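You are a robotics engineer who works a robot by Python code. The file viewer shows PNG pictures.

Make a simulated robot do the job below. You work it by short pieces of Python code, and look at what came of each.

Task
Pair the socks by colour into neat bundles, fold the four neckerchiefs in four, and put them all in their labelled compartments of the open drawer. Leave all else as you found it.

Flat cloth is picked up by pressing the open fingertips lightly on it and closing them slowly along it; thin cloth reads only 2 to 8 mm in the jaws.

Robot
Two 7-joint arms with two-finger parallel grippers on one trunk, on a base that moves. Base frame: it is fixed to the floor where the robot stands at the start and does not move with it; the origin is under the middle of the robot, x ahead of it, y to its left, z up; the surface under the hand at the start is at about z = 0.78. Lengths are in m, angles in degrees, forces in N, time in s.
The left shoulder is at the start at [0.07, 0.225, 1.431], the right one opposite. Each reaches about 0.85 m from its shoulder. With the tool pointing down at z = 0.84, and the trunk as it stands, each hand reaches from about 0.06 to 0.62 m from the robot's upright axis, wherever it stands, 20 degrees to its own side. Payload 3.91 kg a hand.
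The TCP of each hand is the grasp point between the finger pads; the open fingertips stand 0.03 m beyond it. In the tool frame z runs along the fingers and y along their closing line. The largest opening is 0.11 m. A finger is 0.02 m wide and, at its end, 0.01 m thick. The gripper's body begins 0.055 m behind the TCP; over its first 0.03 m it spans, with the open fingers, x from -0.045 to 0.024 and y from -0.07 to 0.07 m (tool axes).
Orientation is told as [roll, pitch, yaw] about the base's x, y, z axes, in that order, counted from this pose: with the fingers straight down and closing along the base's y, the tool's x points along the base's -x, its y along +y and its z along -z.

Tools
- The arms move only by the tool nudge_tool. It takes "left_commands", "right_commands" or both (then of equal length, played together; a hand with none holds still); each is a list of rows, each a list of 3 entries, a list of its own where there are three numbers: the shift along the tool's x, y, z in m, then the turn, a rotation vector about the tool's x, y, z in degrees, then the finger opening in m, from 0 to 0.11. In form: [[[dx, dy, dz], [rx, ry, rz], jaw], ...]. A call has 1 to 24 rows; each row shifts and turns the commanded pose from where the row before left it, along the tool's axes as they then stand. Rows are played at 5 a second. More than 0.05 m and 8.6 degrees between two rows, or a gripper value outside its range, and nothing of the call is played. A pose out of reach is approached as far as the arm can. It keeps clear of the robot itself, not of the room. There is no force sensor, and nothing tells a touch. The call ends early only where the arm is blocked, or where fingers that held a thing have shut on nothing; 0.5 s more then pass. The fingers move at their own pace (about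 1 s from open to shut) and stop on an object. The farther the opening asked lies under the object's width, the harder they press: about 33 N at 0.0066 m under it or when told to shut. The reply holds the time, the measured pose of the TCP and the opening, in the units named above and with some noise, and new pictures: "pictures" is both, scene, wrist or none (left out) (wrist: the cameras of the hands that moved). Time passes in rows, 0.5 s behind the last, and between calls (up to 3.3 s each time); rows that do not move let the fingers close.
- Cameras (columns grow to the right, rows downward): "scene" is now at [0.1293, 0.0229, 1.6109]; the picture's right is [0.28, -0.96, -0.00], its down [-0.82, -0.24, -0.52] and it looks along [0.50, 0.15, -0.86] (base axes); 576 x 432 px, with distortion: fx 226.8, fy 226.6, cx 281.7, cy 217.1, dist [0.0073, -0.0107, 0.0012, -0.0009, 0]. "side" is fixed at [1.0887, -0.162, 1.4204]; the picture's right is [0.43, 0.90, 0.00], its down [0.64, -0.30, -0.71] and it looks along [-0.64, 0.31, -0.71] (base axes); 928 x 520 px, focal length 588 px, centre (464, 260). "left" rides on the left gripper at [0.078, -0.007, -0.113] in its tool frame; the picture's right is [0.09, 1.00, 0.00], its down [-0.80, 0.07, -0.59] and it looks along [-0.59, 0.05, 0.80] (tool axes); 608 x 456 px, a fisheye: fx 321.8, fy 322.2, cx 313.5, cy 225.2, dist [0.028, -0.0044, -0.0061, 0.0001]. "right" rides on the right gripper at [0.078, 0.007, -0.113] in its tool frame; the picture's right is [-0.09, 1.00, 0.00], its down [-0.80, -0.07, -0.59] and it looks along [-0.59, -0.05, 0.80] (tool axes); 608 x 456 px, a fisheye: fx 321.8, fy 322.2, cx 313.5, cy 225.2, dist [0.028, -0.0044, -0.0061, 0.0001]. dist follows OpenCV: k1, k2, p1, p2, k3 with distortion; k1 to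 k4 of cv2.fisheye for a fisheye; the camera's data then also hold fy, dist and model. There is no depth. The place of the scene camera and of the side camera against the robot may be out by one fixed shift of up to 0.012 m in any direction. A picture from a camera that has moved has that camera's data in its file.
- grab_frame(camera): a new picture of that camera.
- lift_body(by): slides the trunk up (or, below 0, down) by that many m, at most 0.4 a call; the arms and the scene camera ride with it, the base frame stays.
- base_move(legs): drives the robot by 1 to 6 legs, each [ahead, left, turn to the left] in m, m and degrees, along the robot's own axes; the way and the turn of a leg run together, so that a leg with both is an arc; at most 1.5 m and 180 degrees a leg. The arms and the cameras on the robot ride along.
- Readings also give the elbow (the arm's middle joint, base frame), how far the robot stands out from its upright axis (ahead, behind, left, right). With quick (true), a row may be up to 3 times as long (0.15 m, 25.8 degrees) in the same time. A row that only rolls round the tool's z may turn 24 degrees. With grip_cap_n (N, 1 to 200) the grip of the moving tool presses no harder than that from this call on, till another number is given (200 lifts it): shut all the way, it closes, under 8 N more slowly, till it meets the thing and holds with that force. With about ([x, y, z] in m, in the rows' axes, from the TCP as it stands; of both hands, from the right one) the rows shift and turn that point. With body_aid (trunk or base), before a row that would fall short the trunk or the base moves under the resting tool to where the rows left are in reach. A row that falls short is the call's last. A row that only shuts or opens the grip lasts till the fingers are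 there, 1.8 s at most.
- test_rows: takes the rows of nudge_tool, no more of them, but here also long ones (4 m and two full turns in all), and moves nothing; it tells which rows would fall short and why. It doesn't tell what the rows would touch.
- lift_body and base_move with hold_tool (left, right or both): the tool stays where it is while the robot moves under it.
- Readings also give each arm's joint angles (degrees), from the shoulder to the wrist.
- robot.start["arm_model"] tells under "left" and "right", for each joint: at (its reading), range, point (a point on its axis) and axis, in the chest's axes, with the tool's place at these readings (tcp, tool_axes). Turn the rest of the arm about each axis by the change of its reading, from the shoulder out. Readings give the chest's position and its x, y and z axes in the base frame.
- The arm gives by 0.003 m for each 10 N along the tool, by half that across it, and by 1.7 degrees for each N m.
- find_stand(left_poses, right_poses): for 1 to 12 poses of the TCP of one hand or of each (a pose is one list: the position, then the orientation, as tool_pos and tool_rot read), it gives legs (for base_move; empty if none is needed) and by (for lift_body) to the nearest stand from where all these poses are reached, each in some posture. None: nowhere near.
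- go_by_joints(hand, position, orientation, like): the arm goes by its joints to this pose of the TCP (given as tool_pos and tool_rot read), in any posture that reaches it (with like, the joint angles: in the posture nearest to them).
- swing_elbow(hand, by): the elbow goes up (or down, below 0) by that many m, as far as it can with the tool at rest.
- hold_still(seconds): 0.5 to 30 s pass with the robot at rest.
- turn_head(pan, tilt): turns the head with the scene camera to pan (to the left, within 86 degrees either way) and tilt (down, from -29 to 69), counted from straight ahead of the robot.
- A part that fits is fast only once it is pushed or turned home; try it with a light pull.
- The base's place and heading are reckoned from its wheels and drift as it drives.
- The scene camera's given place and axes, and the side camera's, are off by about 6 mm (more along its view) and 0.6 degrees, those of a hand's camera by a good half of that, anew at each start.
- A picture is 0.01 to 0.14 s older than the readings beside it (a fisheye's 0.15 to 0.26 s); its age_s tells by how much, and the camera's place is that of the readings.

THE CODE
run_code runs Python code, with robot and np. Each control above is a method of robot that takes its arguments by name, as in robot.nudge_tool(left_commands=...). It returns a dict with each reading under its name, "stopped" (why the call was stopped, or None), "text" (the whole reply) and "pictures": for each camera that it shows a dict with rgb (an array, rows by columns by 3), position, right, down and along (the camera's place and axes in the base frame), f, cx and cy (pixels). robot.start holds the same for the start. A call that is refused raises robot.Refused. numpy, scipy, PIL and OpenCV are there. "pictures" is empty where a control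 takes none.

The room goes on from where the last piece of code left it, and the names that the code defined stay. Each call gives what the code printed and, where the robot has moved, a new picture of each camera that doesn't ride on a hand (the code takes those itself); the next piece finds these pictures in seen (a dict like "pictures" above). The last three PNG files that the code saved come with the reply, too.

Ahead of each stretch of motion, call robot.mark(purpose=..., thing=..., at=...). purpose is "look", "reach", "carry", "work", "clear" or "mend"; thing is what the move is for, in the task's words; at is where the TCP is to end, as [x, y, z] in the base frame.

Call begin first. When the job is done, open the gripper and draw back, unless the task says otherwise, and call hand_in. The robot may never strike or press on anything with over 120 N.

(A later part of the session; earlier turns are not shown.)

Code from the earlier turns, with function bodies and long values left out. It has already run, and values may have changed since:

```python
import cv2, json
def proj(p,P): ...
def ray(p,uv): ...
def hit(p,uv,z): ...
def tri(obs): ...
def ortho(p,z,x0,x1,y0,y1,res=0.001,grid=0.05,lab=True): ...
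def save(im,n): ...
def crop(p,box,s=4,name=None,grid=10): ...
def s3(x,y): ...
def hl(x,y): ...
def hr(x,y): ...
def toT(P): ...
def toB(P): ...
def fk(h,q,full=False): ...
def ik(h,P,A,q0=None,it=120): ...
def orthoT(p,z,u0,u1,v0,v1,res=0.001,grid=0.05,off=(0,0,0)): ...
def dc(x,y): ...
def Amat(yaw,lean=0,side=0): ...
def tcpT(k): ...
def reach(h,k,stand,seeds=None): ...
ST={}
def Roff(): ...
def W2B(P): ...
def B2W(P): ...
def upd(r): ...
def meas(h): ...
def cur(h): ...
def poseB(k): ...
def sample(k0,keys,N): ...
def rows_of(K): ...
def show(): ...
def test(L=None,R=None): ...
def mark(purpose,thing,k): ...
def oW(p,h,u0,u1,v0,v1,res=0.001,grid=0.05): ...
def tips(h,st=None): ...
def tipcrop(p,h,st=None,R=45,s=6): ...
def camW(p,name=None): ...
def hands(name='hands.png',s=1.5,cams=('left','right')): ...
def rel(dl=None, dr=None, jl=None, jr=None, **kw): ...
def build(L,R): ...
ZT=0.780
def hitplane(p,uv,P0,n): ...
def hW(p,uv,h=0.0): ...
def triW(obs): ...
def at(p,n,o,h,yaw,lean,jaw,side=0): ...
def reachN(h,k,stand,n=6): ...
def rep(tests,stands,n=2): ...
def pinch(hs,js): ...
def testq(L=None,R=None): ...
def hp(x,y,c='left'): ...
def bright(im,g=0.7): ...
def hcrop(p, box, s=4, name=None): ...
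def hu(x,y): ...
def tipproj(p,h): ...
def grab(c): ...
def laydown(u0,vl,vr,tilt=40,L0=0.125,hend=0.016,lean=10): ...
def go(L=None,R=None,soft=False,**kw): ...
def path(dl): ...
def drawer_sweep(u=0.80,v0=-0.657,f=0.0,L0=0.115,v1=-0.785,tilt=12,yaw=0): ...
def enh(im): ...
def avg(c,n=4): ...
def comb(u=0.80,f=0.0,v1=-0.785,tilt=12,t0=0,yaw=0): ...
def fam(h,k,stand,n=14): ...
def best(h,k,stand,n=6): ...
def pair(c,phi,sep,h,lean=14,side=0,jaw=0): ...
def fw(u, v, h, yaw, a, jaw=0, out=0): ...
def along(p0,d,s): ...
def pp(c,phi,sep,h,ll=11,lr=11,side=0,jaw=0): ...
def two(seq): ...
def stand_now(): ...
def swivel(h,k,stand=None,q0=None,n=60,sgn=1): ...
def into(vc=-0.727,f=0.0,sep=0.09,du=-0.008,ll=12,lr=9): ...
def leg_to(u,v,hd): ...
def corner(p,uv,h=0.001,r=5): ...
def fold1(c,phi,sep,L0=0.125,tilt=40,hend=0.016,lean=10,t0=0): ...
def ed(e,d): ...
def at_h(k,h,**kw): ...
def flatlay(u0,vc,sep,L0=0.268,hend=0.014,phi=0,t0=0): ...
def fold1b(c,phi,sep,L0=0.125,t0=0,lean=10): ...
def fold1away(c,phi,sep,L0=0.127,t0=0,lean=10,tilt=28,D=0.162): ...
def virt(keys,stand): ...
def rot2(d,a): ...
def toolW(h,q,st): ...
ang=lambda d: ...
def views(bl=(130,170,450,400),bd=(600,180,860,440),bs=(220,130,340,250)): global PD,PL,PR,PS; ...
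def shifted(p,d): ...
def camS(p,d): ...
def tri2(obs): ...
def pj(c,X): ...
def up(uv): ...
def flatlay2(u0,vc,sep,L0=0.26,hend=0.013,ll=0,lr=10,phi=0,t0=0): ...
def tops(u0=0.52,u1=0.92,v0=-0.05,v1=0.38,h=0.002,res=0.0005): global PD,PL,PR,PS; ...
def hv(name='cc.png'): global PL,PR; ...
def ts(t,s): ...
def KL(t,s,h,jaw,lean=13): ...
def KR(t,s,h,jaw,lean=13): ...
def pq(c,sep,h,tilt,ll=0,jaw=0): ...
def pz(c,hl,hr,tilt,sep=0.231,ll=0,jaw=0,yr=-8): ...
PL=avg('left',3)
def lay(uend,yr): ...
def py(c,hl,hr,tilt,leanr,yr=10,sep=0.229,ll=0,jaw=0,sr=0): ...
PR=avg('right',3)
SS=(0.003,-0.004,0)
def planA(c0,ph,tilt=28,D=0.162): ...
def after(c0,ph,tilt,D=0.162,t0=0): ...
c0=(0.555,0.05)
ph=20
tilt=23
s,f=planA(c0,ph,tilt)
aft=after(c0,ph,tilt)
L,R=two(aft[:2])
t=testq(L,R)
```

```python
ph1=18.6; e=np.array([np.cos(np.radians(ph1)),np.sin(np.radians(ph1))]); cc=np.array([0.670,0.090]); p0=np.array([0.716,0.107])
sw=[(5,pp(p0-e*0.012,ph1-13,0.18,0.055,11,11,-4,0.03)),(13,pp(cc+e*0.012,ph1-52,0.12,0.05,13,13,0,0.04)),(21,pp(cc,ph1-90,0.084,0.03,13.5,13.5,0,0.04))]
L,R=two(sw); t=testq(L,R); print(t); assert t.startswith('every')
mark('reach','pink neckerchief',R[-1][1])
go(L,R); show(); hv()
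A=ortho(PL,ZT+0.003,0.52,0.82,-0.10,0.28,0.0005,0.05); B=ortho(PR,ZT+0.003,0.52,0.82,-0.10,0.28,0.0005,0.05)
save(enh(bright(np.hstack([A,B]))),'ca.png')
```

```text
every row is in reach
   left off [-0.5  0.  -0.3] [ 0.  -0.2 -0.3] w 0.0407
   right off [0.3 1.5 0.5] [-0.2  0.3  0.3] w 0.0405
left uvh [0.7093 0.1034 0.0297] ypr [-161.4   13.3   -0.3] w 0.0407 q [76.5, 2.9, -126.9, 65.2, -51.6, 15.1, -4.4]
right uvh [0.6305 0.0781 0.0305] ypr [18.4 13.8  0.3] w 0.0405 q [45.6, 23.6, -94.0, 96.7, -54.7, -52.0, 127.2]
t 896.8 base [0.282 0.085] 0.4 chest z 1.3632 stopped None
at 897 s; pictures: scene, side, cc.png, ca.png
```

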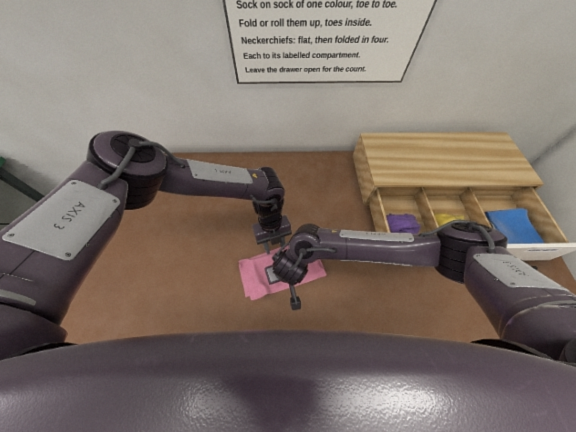

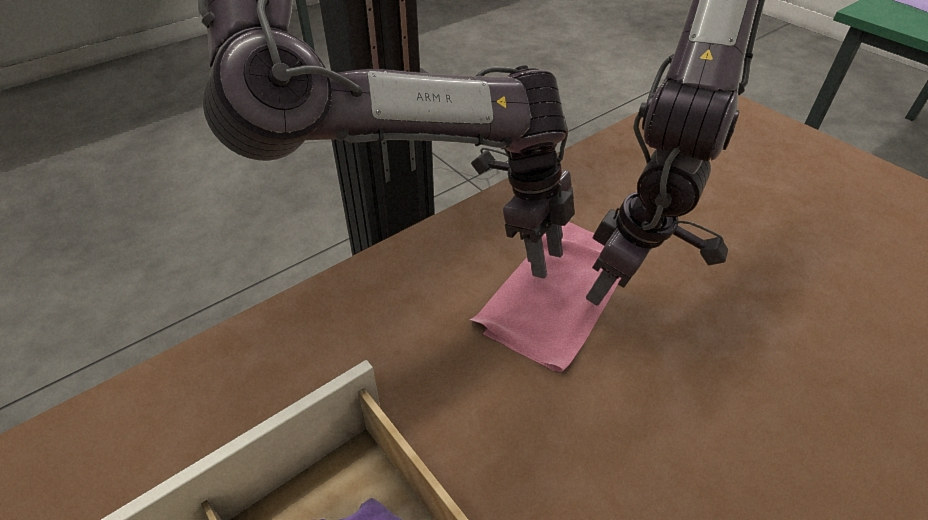

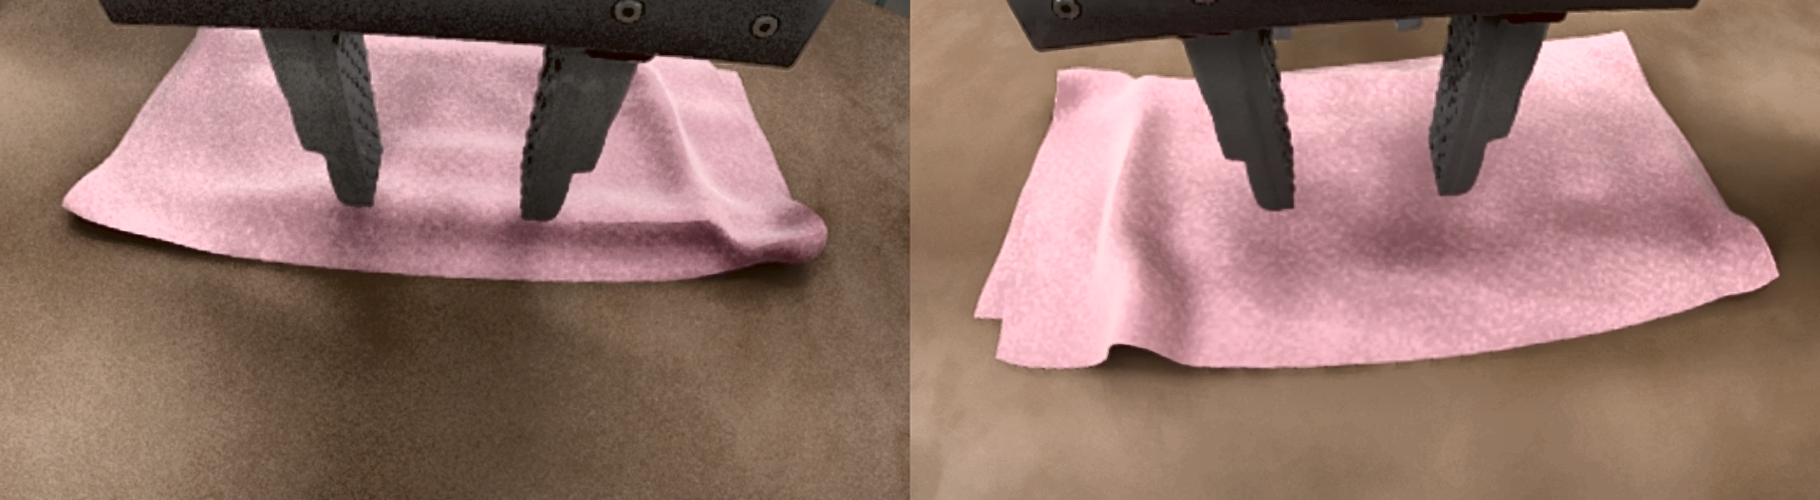

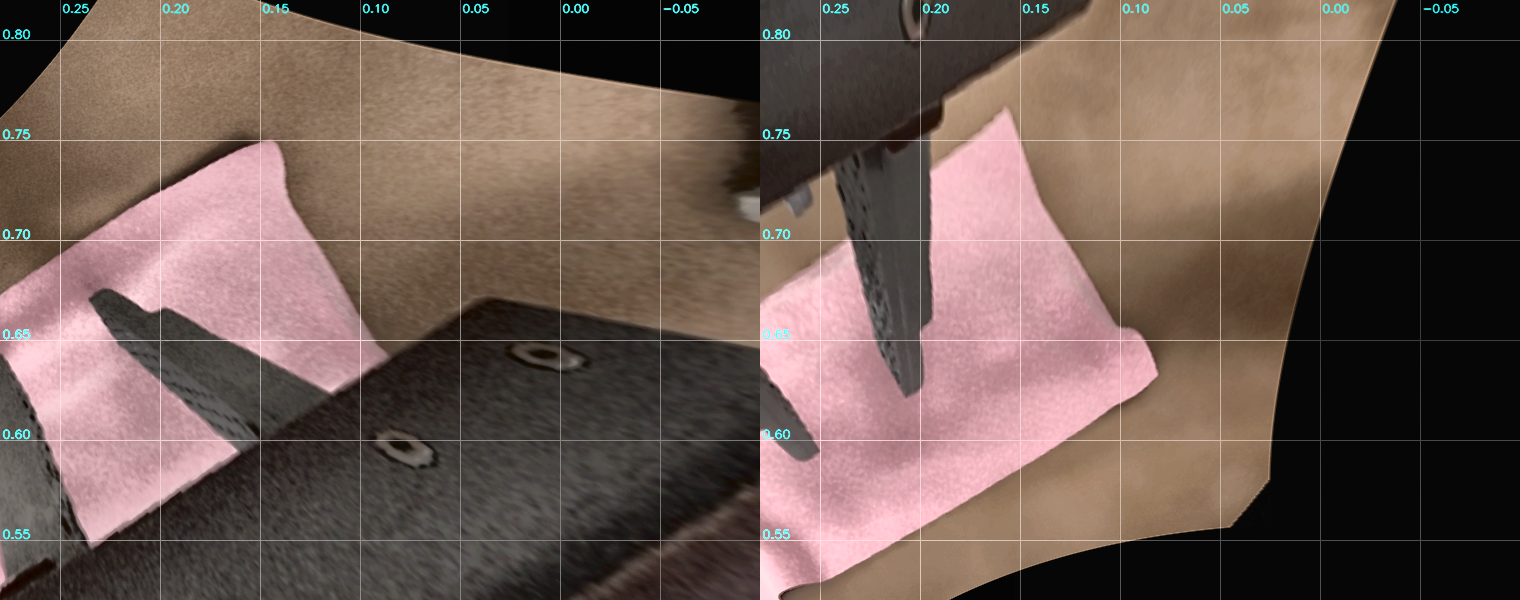

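```python
A=oW(PL,0.003,0.52,0.82,-0.10,0.28,0.0005,0.05); B=oW(PR,0.003,0.52,0.82,-0.10,0.28,0.0005,0.05)
save(enh(bright(np.hstack([A,B]))),'ca.png')
def px(side,x,y):
    if side=='R': x-=910
    return hu(x/1.75+40,y/1.75+170)
eT=np.array([-np.sin(np.radians(18.6)),np.cos(np.radians(18.6))]); eS=np.array([np.cos(np.radians(18.6)),np.sin(np.radians(18.6))])
def TS(p): p=np.array(p)-cc; return np.array([p@eT,p@eS]).round(4)
for nm,sd,x,y,h in [('bot NL','R',975,317,0.001),('top NL','R',997,357,0.003),('top near mid','R',1370,364,0.002),('top NR','R',1778,274,0.015),('FL','R',1058,70,0.015),('FR','R',1623,32,0.012),('right end','R',1700,175,0.002),('left end','R',1020,190,0.001),
                    ('fold mid','L',450,278,0.006),('FR','L',64,205,0.008),('FL','L',826,240,0.010),('right end','L',150,95,0.002),('left end','L',765,135,0.001)]:
    p=hW(PR if sd=='R' else PL,px(sd,x,y),h); print(nm,p,TS(p))
print('side: bot NR',TS((0.652,-0.058)),'bot NL',TS((0.565,0.20)))
```

```text
bot NL [0.562  0.1968] [ 0.1357 -0.0683]
top NL [0.5525 0.1775] [ 0.1204 -0.0835]
top near mid [0.5869 0.0677] [ 0.0054 -0.0859]
top NR [ 0.6256 -0.0576] [-0.1257 -0.0892]
FL [0.6759 0.2328] [0.1335 0.0511]
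FR [ 0.7635 -0.0201] [-0.1342  0.0535]
right end [ 0.6807 -0.0445] [-0.1309 -0.0328]
left end [0.6172 0.2161] [ 0.1364 -0.0098]
fold mid [0.7244 0.1107] [0.0023 0.0582]
FR [ 0.7645 -0.0258] [-0.1399  0.0526]
FL [0.666  0.2325] [0.1363 0.0417]
right end [ 0.6967 -0.0478] [-0.1391 -0.0186]
left end [0.6041 0.2119] [ 0.1366 -0.0236]
side: bot NR [-0.1345 -0.0643] bot NL [ 0.1377 -0.0644]
at 897 s; pictures: ca.png
```

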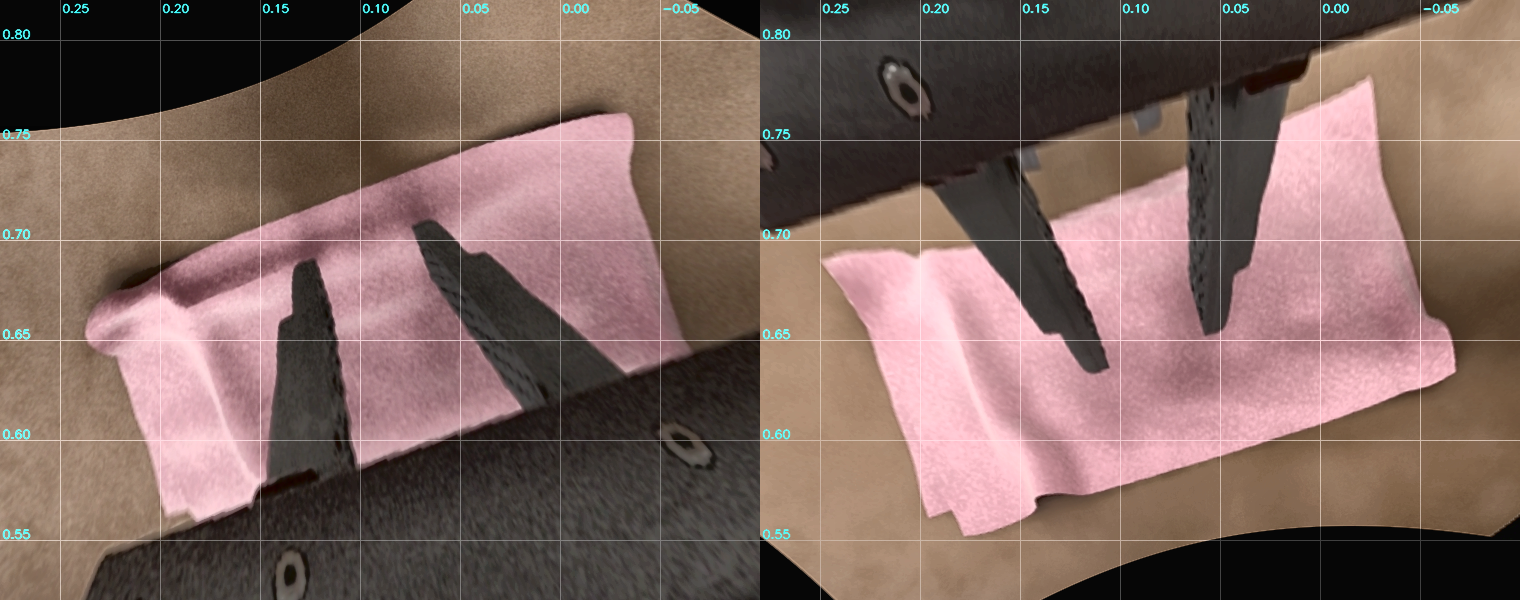

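```python
c2=cc+eS*0.001+eT*0.0005; ph2=18.6-90
L,R=two([(3,pp(c2,ph2,0.080,0.012,13.5,13.5,0,0.04)),(6,pp(c2,ph2,0.080,0.001,13.5,13.5,0,0.04))])
t=testq(L,R); print(t); assert t.startswith('every')
mark('reach','pink neckerchief',R[-1][1])
go(L,R); show()
mark('work','pink neckerchief',R[-1][1])
pinch('lr',[0.03,0.02,0.012,0]); show(); hv()
```

```text
every row is in reach
   left off [ 0.3 -0.1  2.5] [-0.1  0.2  0.1] w 0.0396
   right off [-0.5 -0.1  2.7] [-0.1  0.2 -0.2] w 0.0405
left uvh [0.709  0.1034 0.0035] ypr [-1.615e+02  1.370e+01  1.000e-01] w 0.0396 q [71.4, 1.6, -125.5, 58.1, -52.0, 14.7, -9.0]
right uvh [0.6324 0.0779 0.0037] ypr [18.5 13.7 -0.2] w 0.0405 q [44.8, 22.2, -96.5, 91.7, -48.4, -50.6, 122.4]
t 898.9 base [0.282 0.085] 0.4 chest z 1.3627 stopped None
pinch 0.0035 0.0027 6.8
left uvh [0.709  0.1035 0.0034] ypr [-161.6   13.4    0.3] w 0.0035 q [71.4, 1.9, -125.4, 58.7, -51.8, 14.1, -8.9]
right uvh [0.6328 0.0786 0.0037] ypr [18.7 13.6  0.1] w 0.0027 q [44.8, 22.3, -96.4, 91.7, -48.3, -50.2, 122.0]
t 905.7 base [0.282 0.085] 0.4 chest z 1.3627 stopped None
at 906 s; pictures: scene, side, cc.png
```

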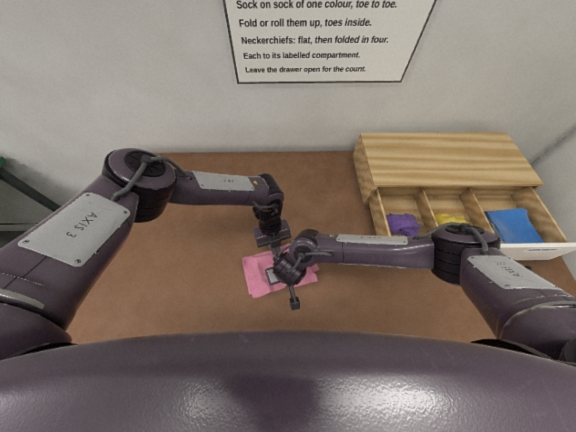

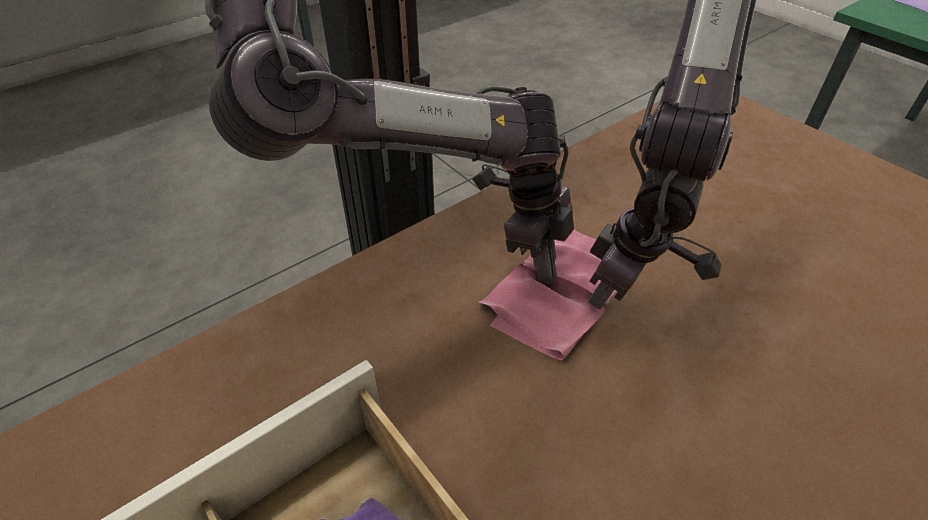

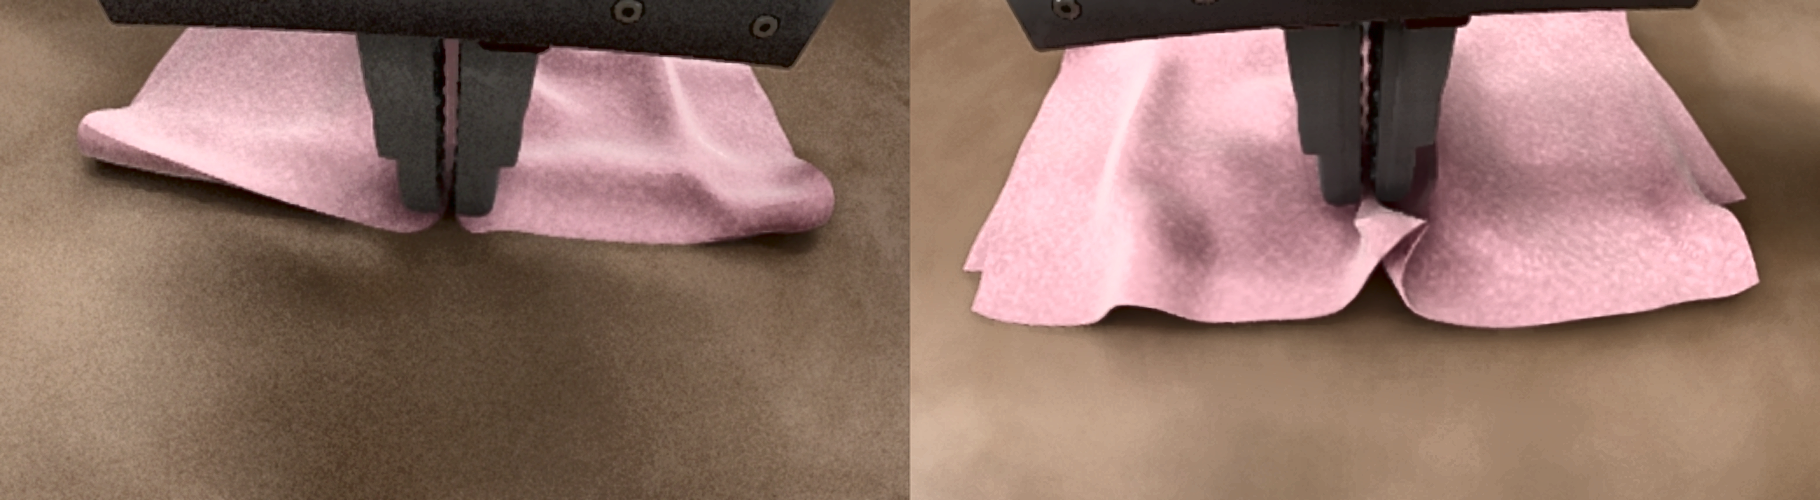

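```python
for nm,sd,x,y,h in [('bot NL','R',964,269,0.001),('top NL','R',972,310,0.003),('bot NR','R',1745,198,0.001),('top NR','R',1759,282,0.015),('FR','L',80,140,0.012),('FL','L',833,205,0.010)]:
    p=hW(PR if sd=='R' else PL,px(sd,x,y),h); print(nm,p,TS(p))
A=oW(PL,0.003,0.52,0.82,-0.10,0.28,0.0005,0.05); B=oW(PR,0.003,0.52,0.82,-0.10,0.28,0.0005,0.05)
save(enh(bright(np.hstack([A,B]))),'ca.png')
PD=avg('side',4)
save(enh(bright(cv2.resize(PD['rgb'][215:375,465:625],None,fx=5.5,fy=5.5,interpolation=cv2.INTER_CUBIC))),'cb.png')
im=PR['rgb'][::-1,::-1][250:400,220:400]; save(enh(bright(cv2.resize(im,None,fx=6,fy=6,interpolation=cv2.INTER_CUBIC))),'cc.png')
```

```text
bot NL [0.5687 0.1856] [ 0.1229 -0.0655]
top NL [0.5577 0.1713] [ 0.1129 -0.0805]
bot NR [ 0.6483 -0.0428] [-0.1189 -0.0629]
top NR [ 0.6053 -0.029 ] [-0.0921 -0.0993]
FR [ 0.7516 -0.0098] [-0.1206  0.0455]
FL [0.678  0.2194] [0.1201 0.0489]
at 906 s; pictures: ca.png, cb.png, cc.png
```

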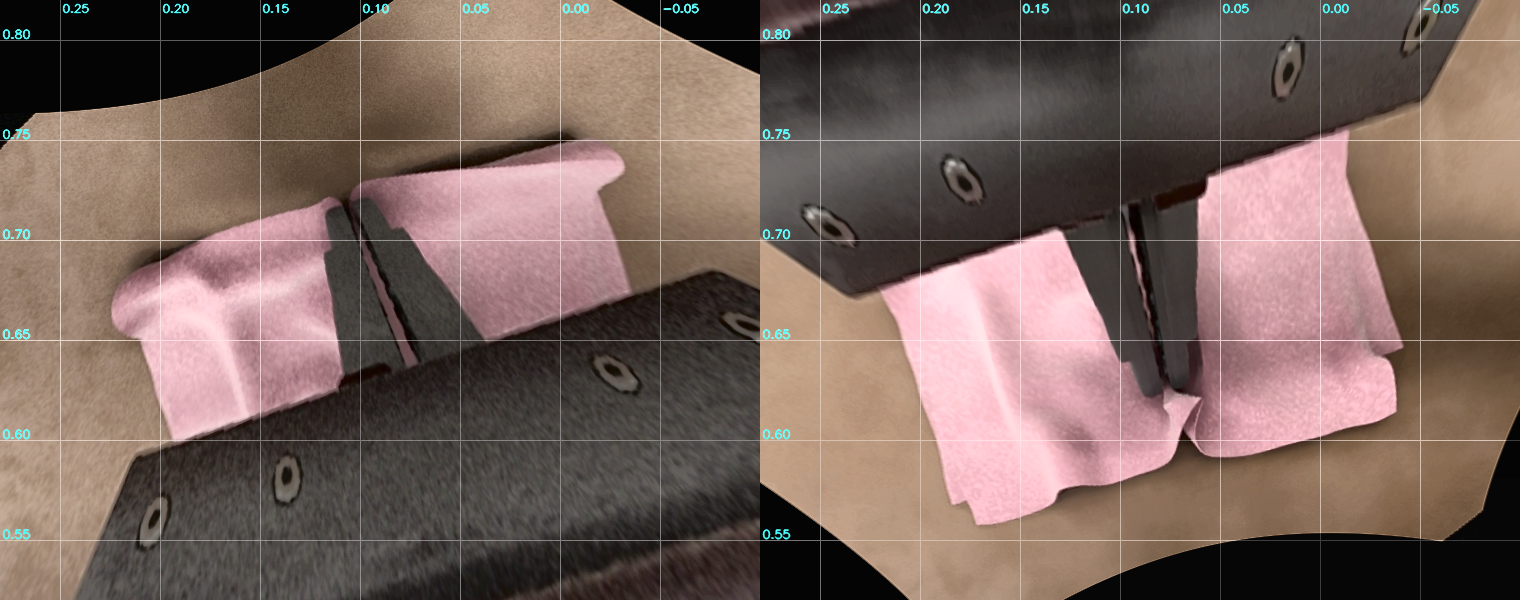

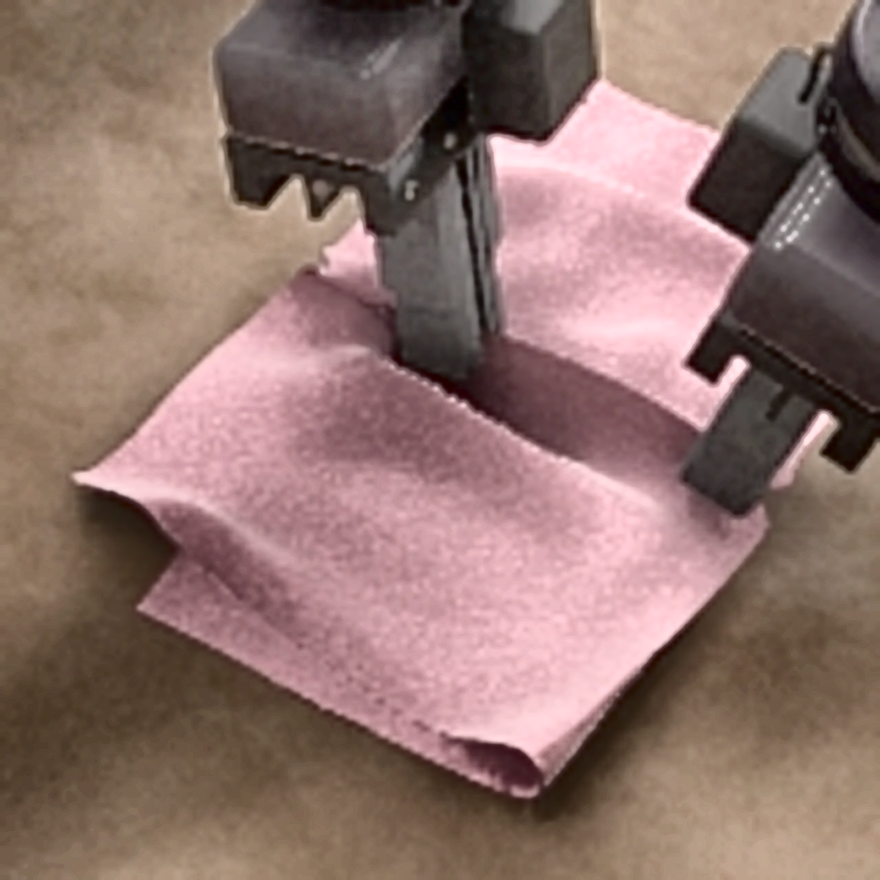

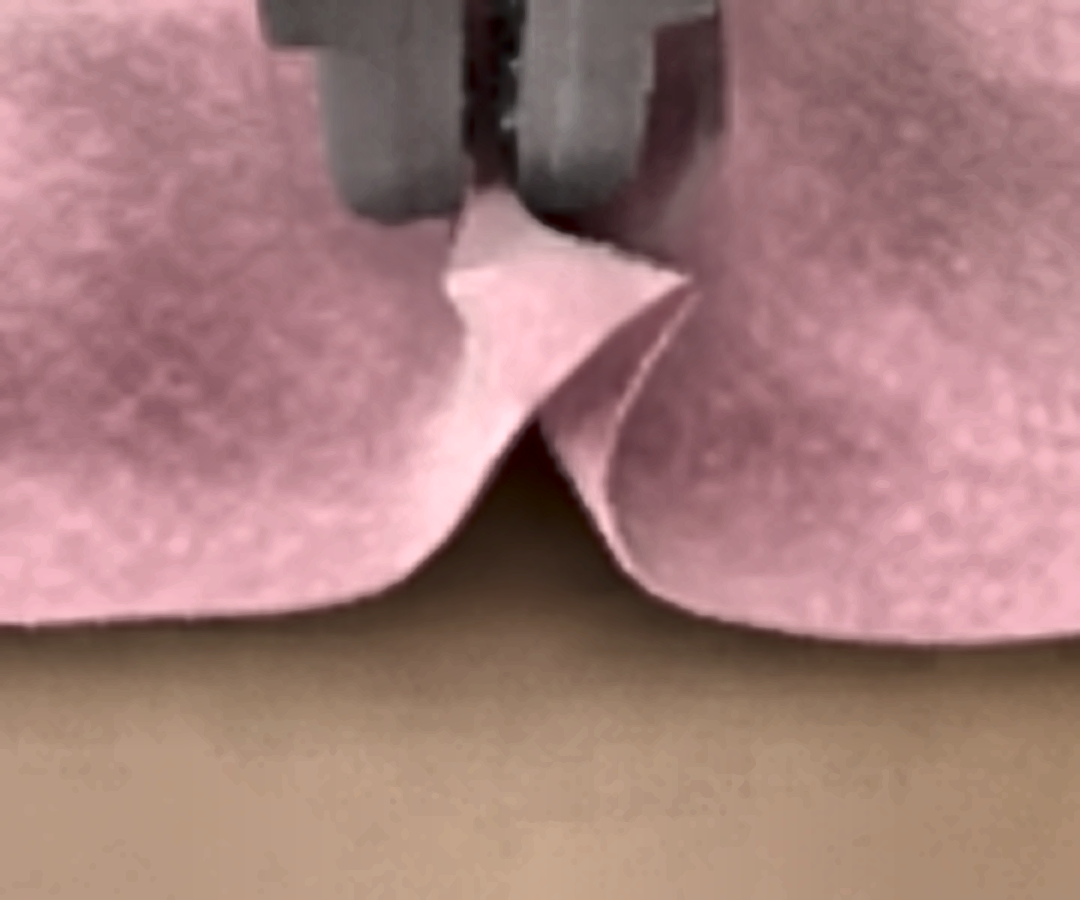

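```python
L,R=two([(5,pp(c2,ph2,0.080,0.025,13.5,13.5,0,0)),(11,pp(c2,ph2+3,0.080,0.075,13.5,13.5,0,0))])
t=testq(L,R); print(t); assert t.startswith('every')
mark('work','pink neckerchief',R[-1][1])
go(L,R); show(); hv()
PD=avg('side',4)
save(enh(bright(cv2.resize(PD['rgb'][195:375,465:645],None,fx=5,fy=5,interpolation=cv2.INTER_CUBIC))),'cb.png')
```

```text
every row is in reach
   left off [-0.   0.3  0.2] [ 0.2  0.2 -0.4] w 0.0034
   right off [-0.1 -0.5 -0.4] [-0.5 -0.3 -0.2] w 0.0027
left uvh [0.708  0.1058 0.0752] ypr [-158.2   13.7   -0.4] w 0.0034 q [79.7, 8.9, -119.3, 73.7, -58.3, 11.9, -1.6]
right uvh [0.6335 0.0755 0.0746] ypr [21.1 13.2 -0.2] w 0.0027 q [47.2, 24.1, -88.1, 102.4, -68.7, -51.7, 134.3]
t 908.4 base [0.282 0.085] 0.4 chest z 1.362 stopped None
at 908 s; pictures: scene, side, cc.png, cb.png
```

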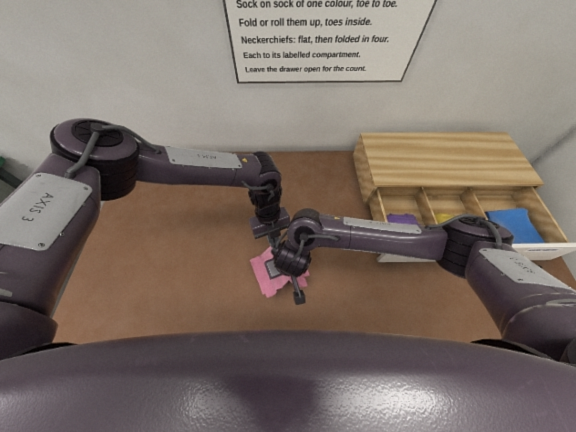

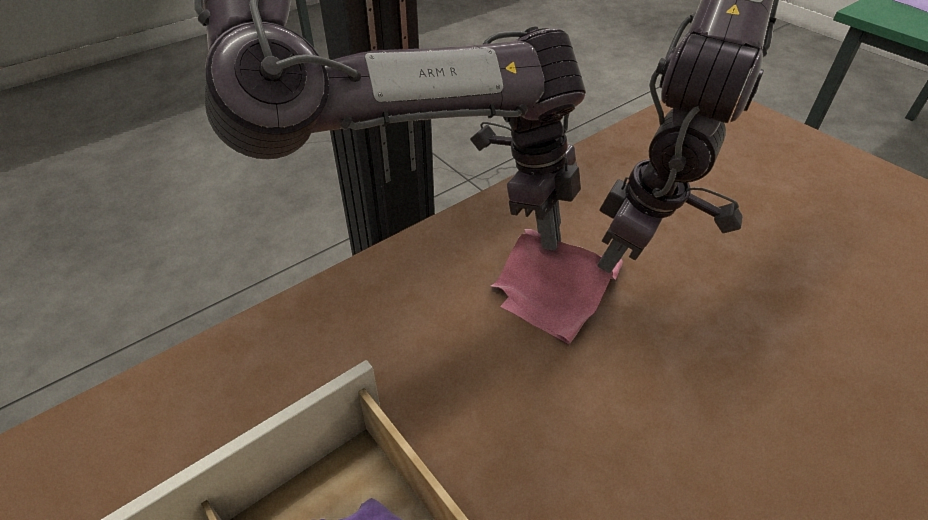

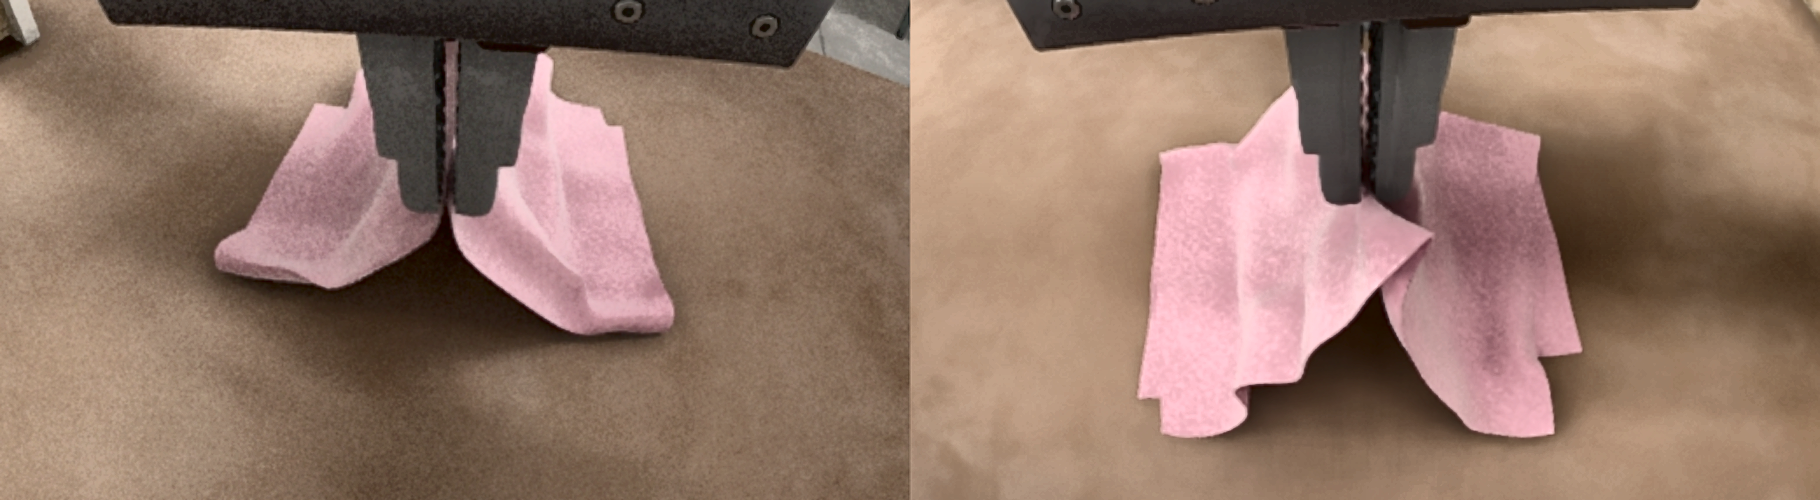

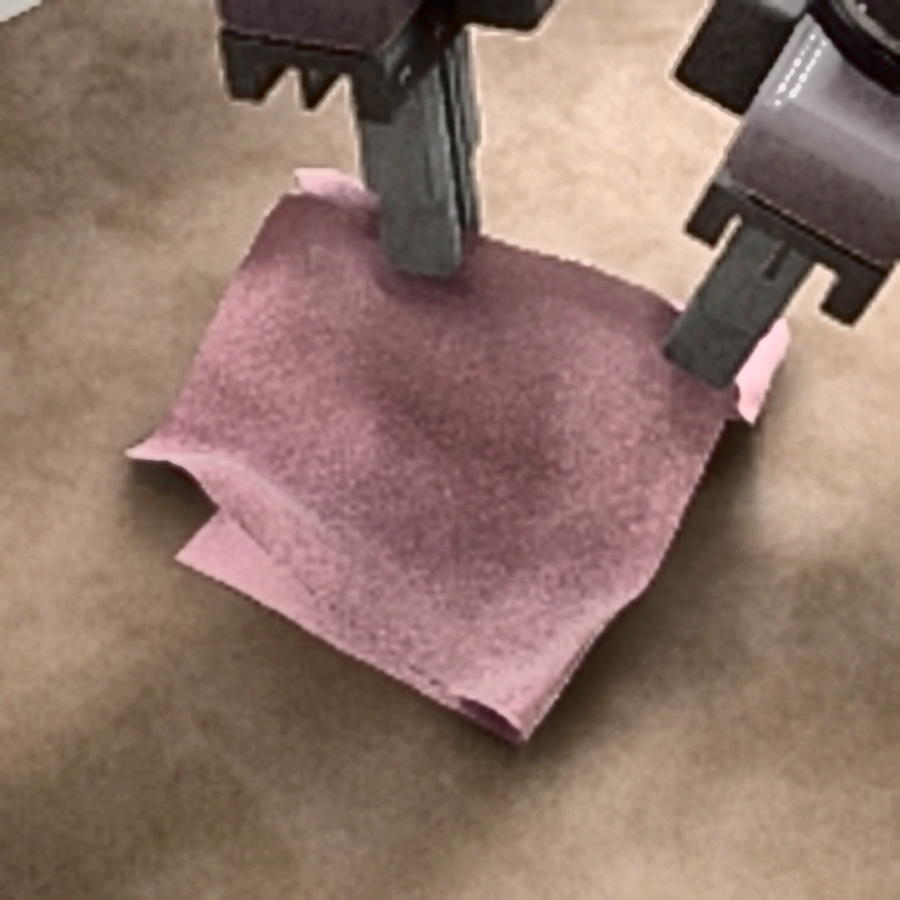

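```python
L,R=two([(7,pp(c2+np.array([0.002,-0.005]),ph2+14,0.080,0.145,13.5,13.5,1,0)),(15,pp((0.68,0.05),-28,0.080,0.172,14,12,7,0)),(23,pp((0.688,0.012),2,0.080,0.18,14,11,15,0))])
t=testq(L,R); print(t); assert t.startswith('every')
mark('work','pink neckerchief',R[-1][1])
go(L,R); show(); hv()
PD=avg('side',4); PS=avg('scene',5)
save(np.hstack([enh(bright(cv2.resize(PD['rgb'][190:380,450:640],None,fx=4.5,fy=4.5,interpolation=cv2.INTER_CUBIC))),enh(bright(cv2.resize(PS['rgb'][205:300,265:360],(855,855),interpolation=cv2.INTER_CUBIC)))]),'cb.png')
```

```text
every row is in reach
   left off [ 0.3  0.4 -0. ] [-0.1  0.2 -0.1] w 0.0032
   right off [ 0.9 -0.8  0. ] [ 0.3 -0.1  0.1] w 0.0025
left uvh [0.6869 0.0524 0.18  ] ypr [-88.1  14.2  14.9] w 0.0032 q [77.3, 22.2, -101.6, 110.6, -62.4, -31.2, 84.7]
right uvh [ 0.6903 -0.0288  0.18  ] ypr [ 92.3  10.9 -14.9] w 0.0025 q [76.0, 50.7, -100.8, 122.1, -58.4, -28.0, 62.2]
t 913.5 base [0.282 0.085] 0.4 chest z 1.3625 stopped None
at 915 s; pictures: scene, side, cc.png, cb.png
```

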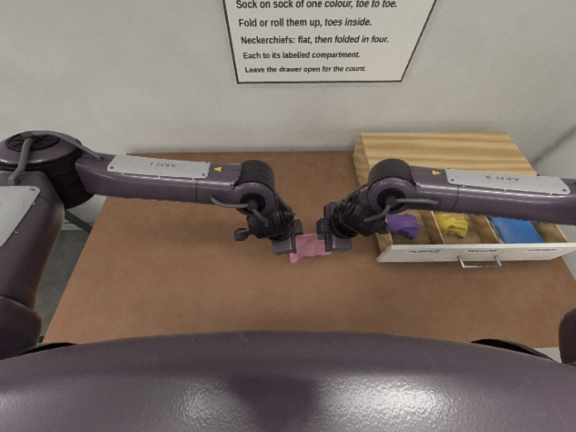

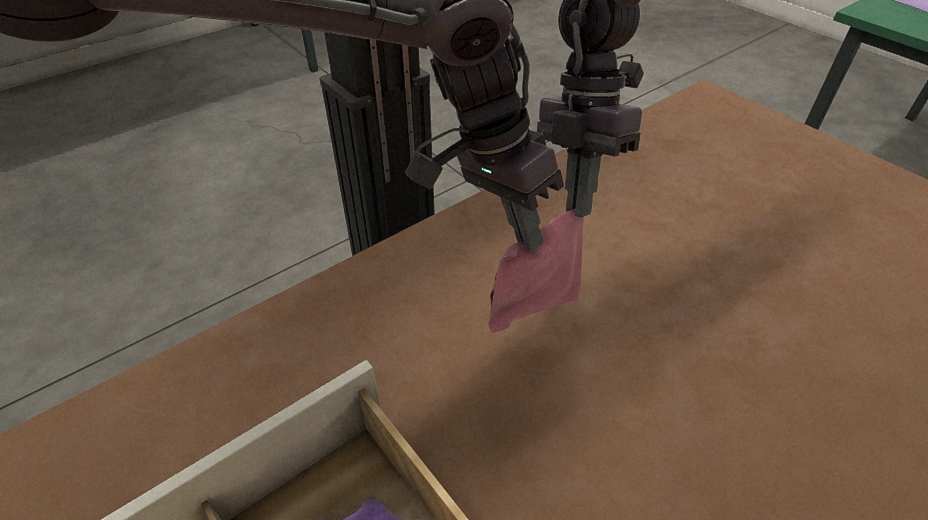

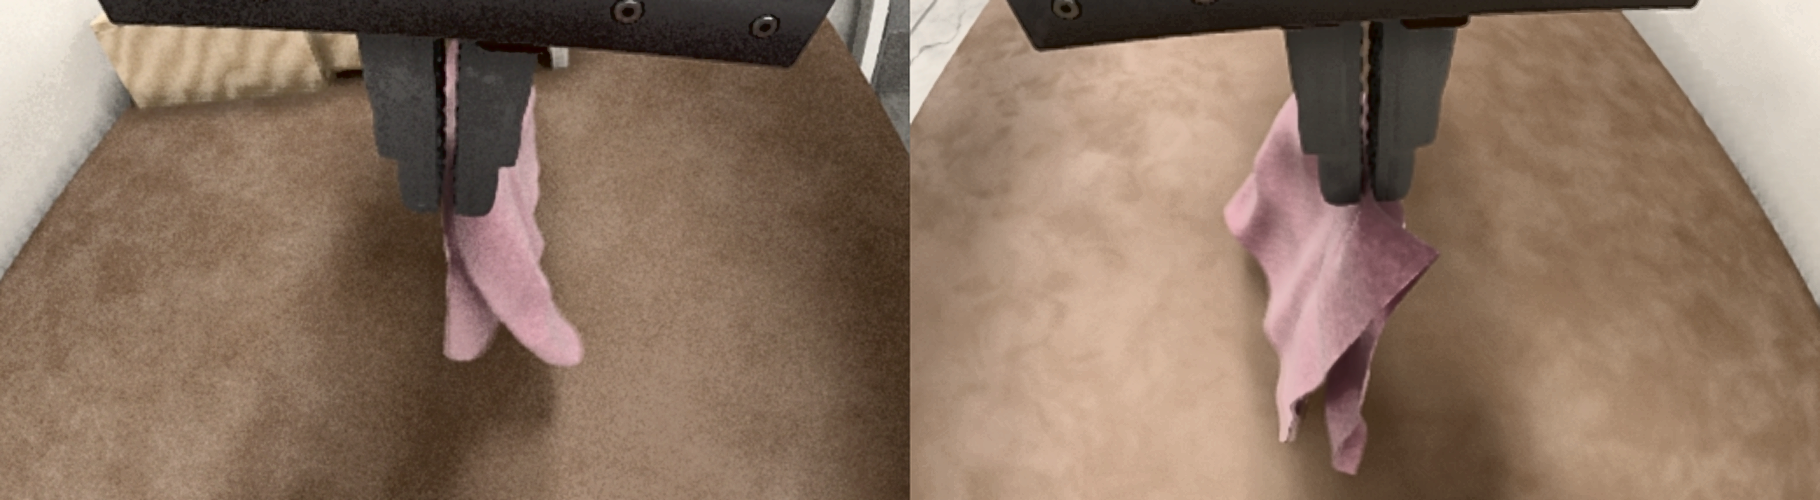

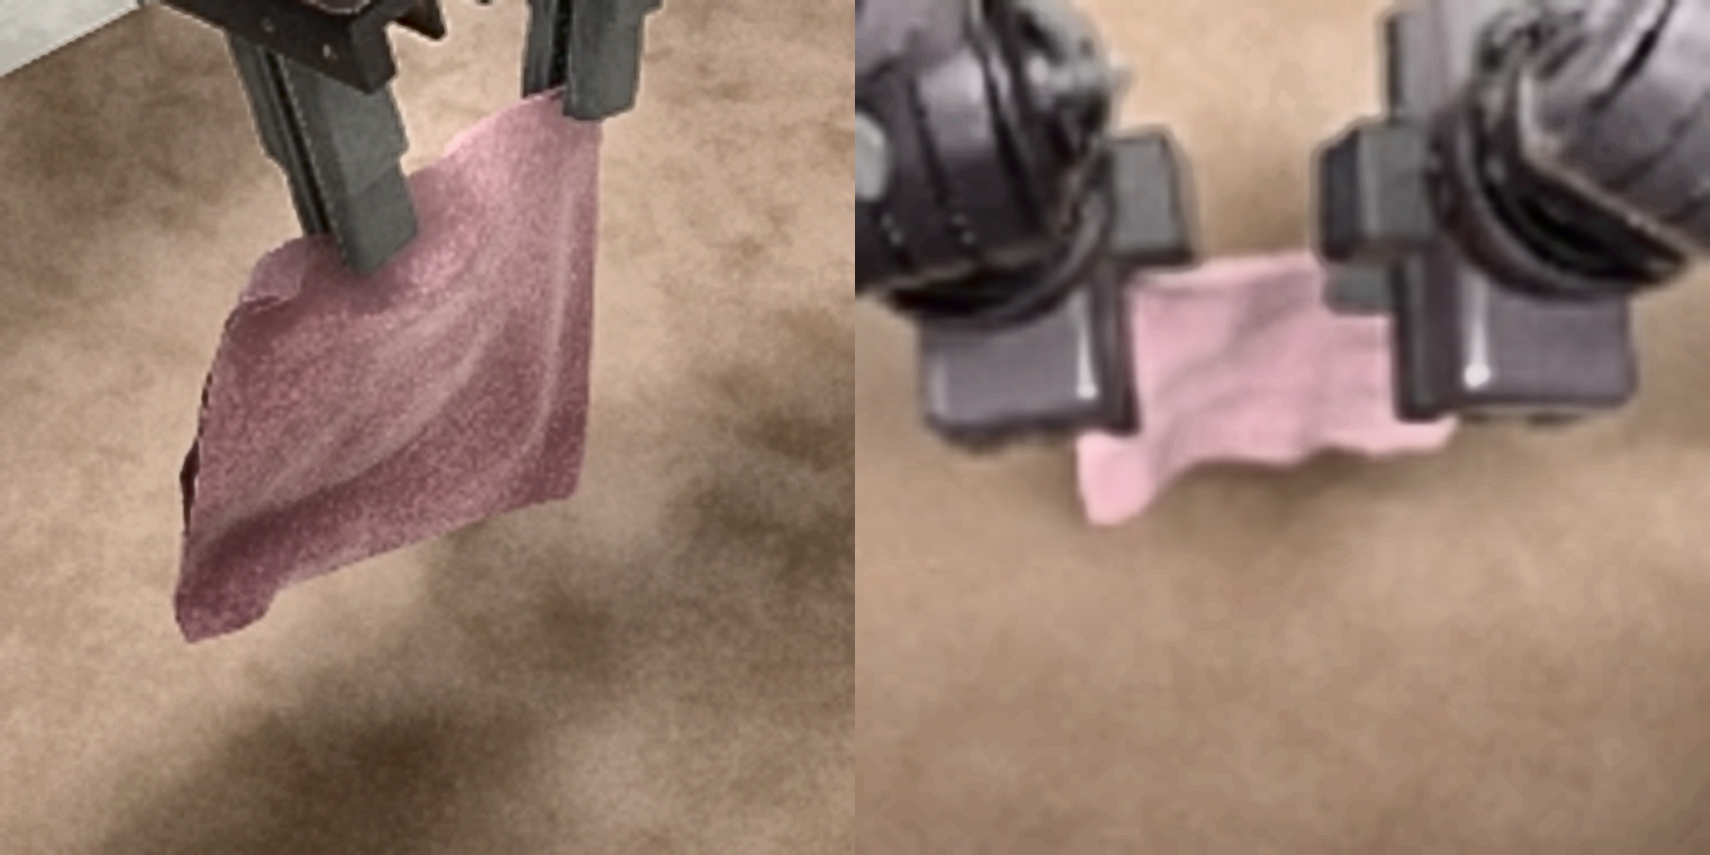

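```python
robot.mark(purpose='carry',thing='pink neckerchief',at=poseB(pp((0.825,-0.713),0,0.08,0.076)[1])[0].round(3).tolist())
r=upd(robot.base_move(legs=[[-0.09,-0.135,0],[-0.006,-0.512,0],[0.080,-0.001,-8.7]])); print(r['stopped']); show()
hv()
PS=avg('scene',6); PD=avg('side',3)
save(enh(bright(ortho(camS(PS,SS),ZT+0.128,0.55,1.0,-0.95,-0.45,0.0006,0.05))),'cb.png')
save(enh(bright(np.hstack([oW(PL,0.128,0.55,0.95,-0.92,-0.52,0.0005,0.05),oW(PR,0.128,0.55,0.95,-0.92,-0.52,0.0005,0.05)]))),'ca.png')
```

```text
None
left uvh [ 0.6687 -0.6494  0.1801] ypr [-96.1  14.   15. ] w 0.0032 q [77.8, 21.8, -102.2, 110.7, -62.3, -31.2, 85.4]
right uvh [ 0.6613 -0.7296  0.1796] ypr [ 84.3  11.1 -15.1] w 0.0025 q [75.8, 51.0, -100.8, 122.3, -58.0, -28.4, 62.0]
t 920.3 base [ 0.277 -0.559] -7.8 chest z 1.3627 stopped None
at 921 s; pictures: scene, side, cc.png, cb.png, ca.png
```

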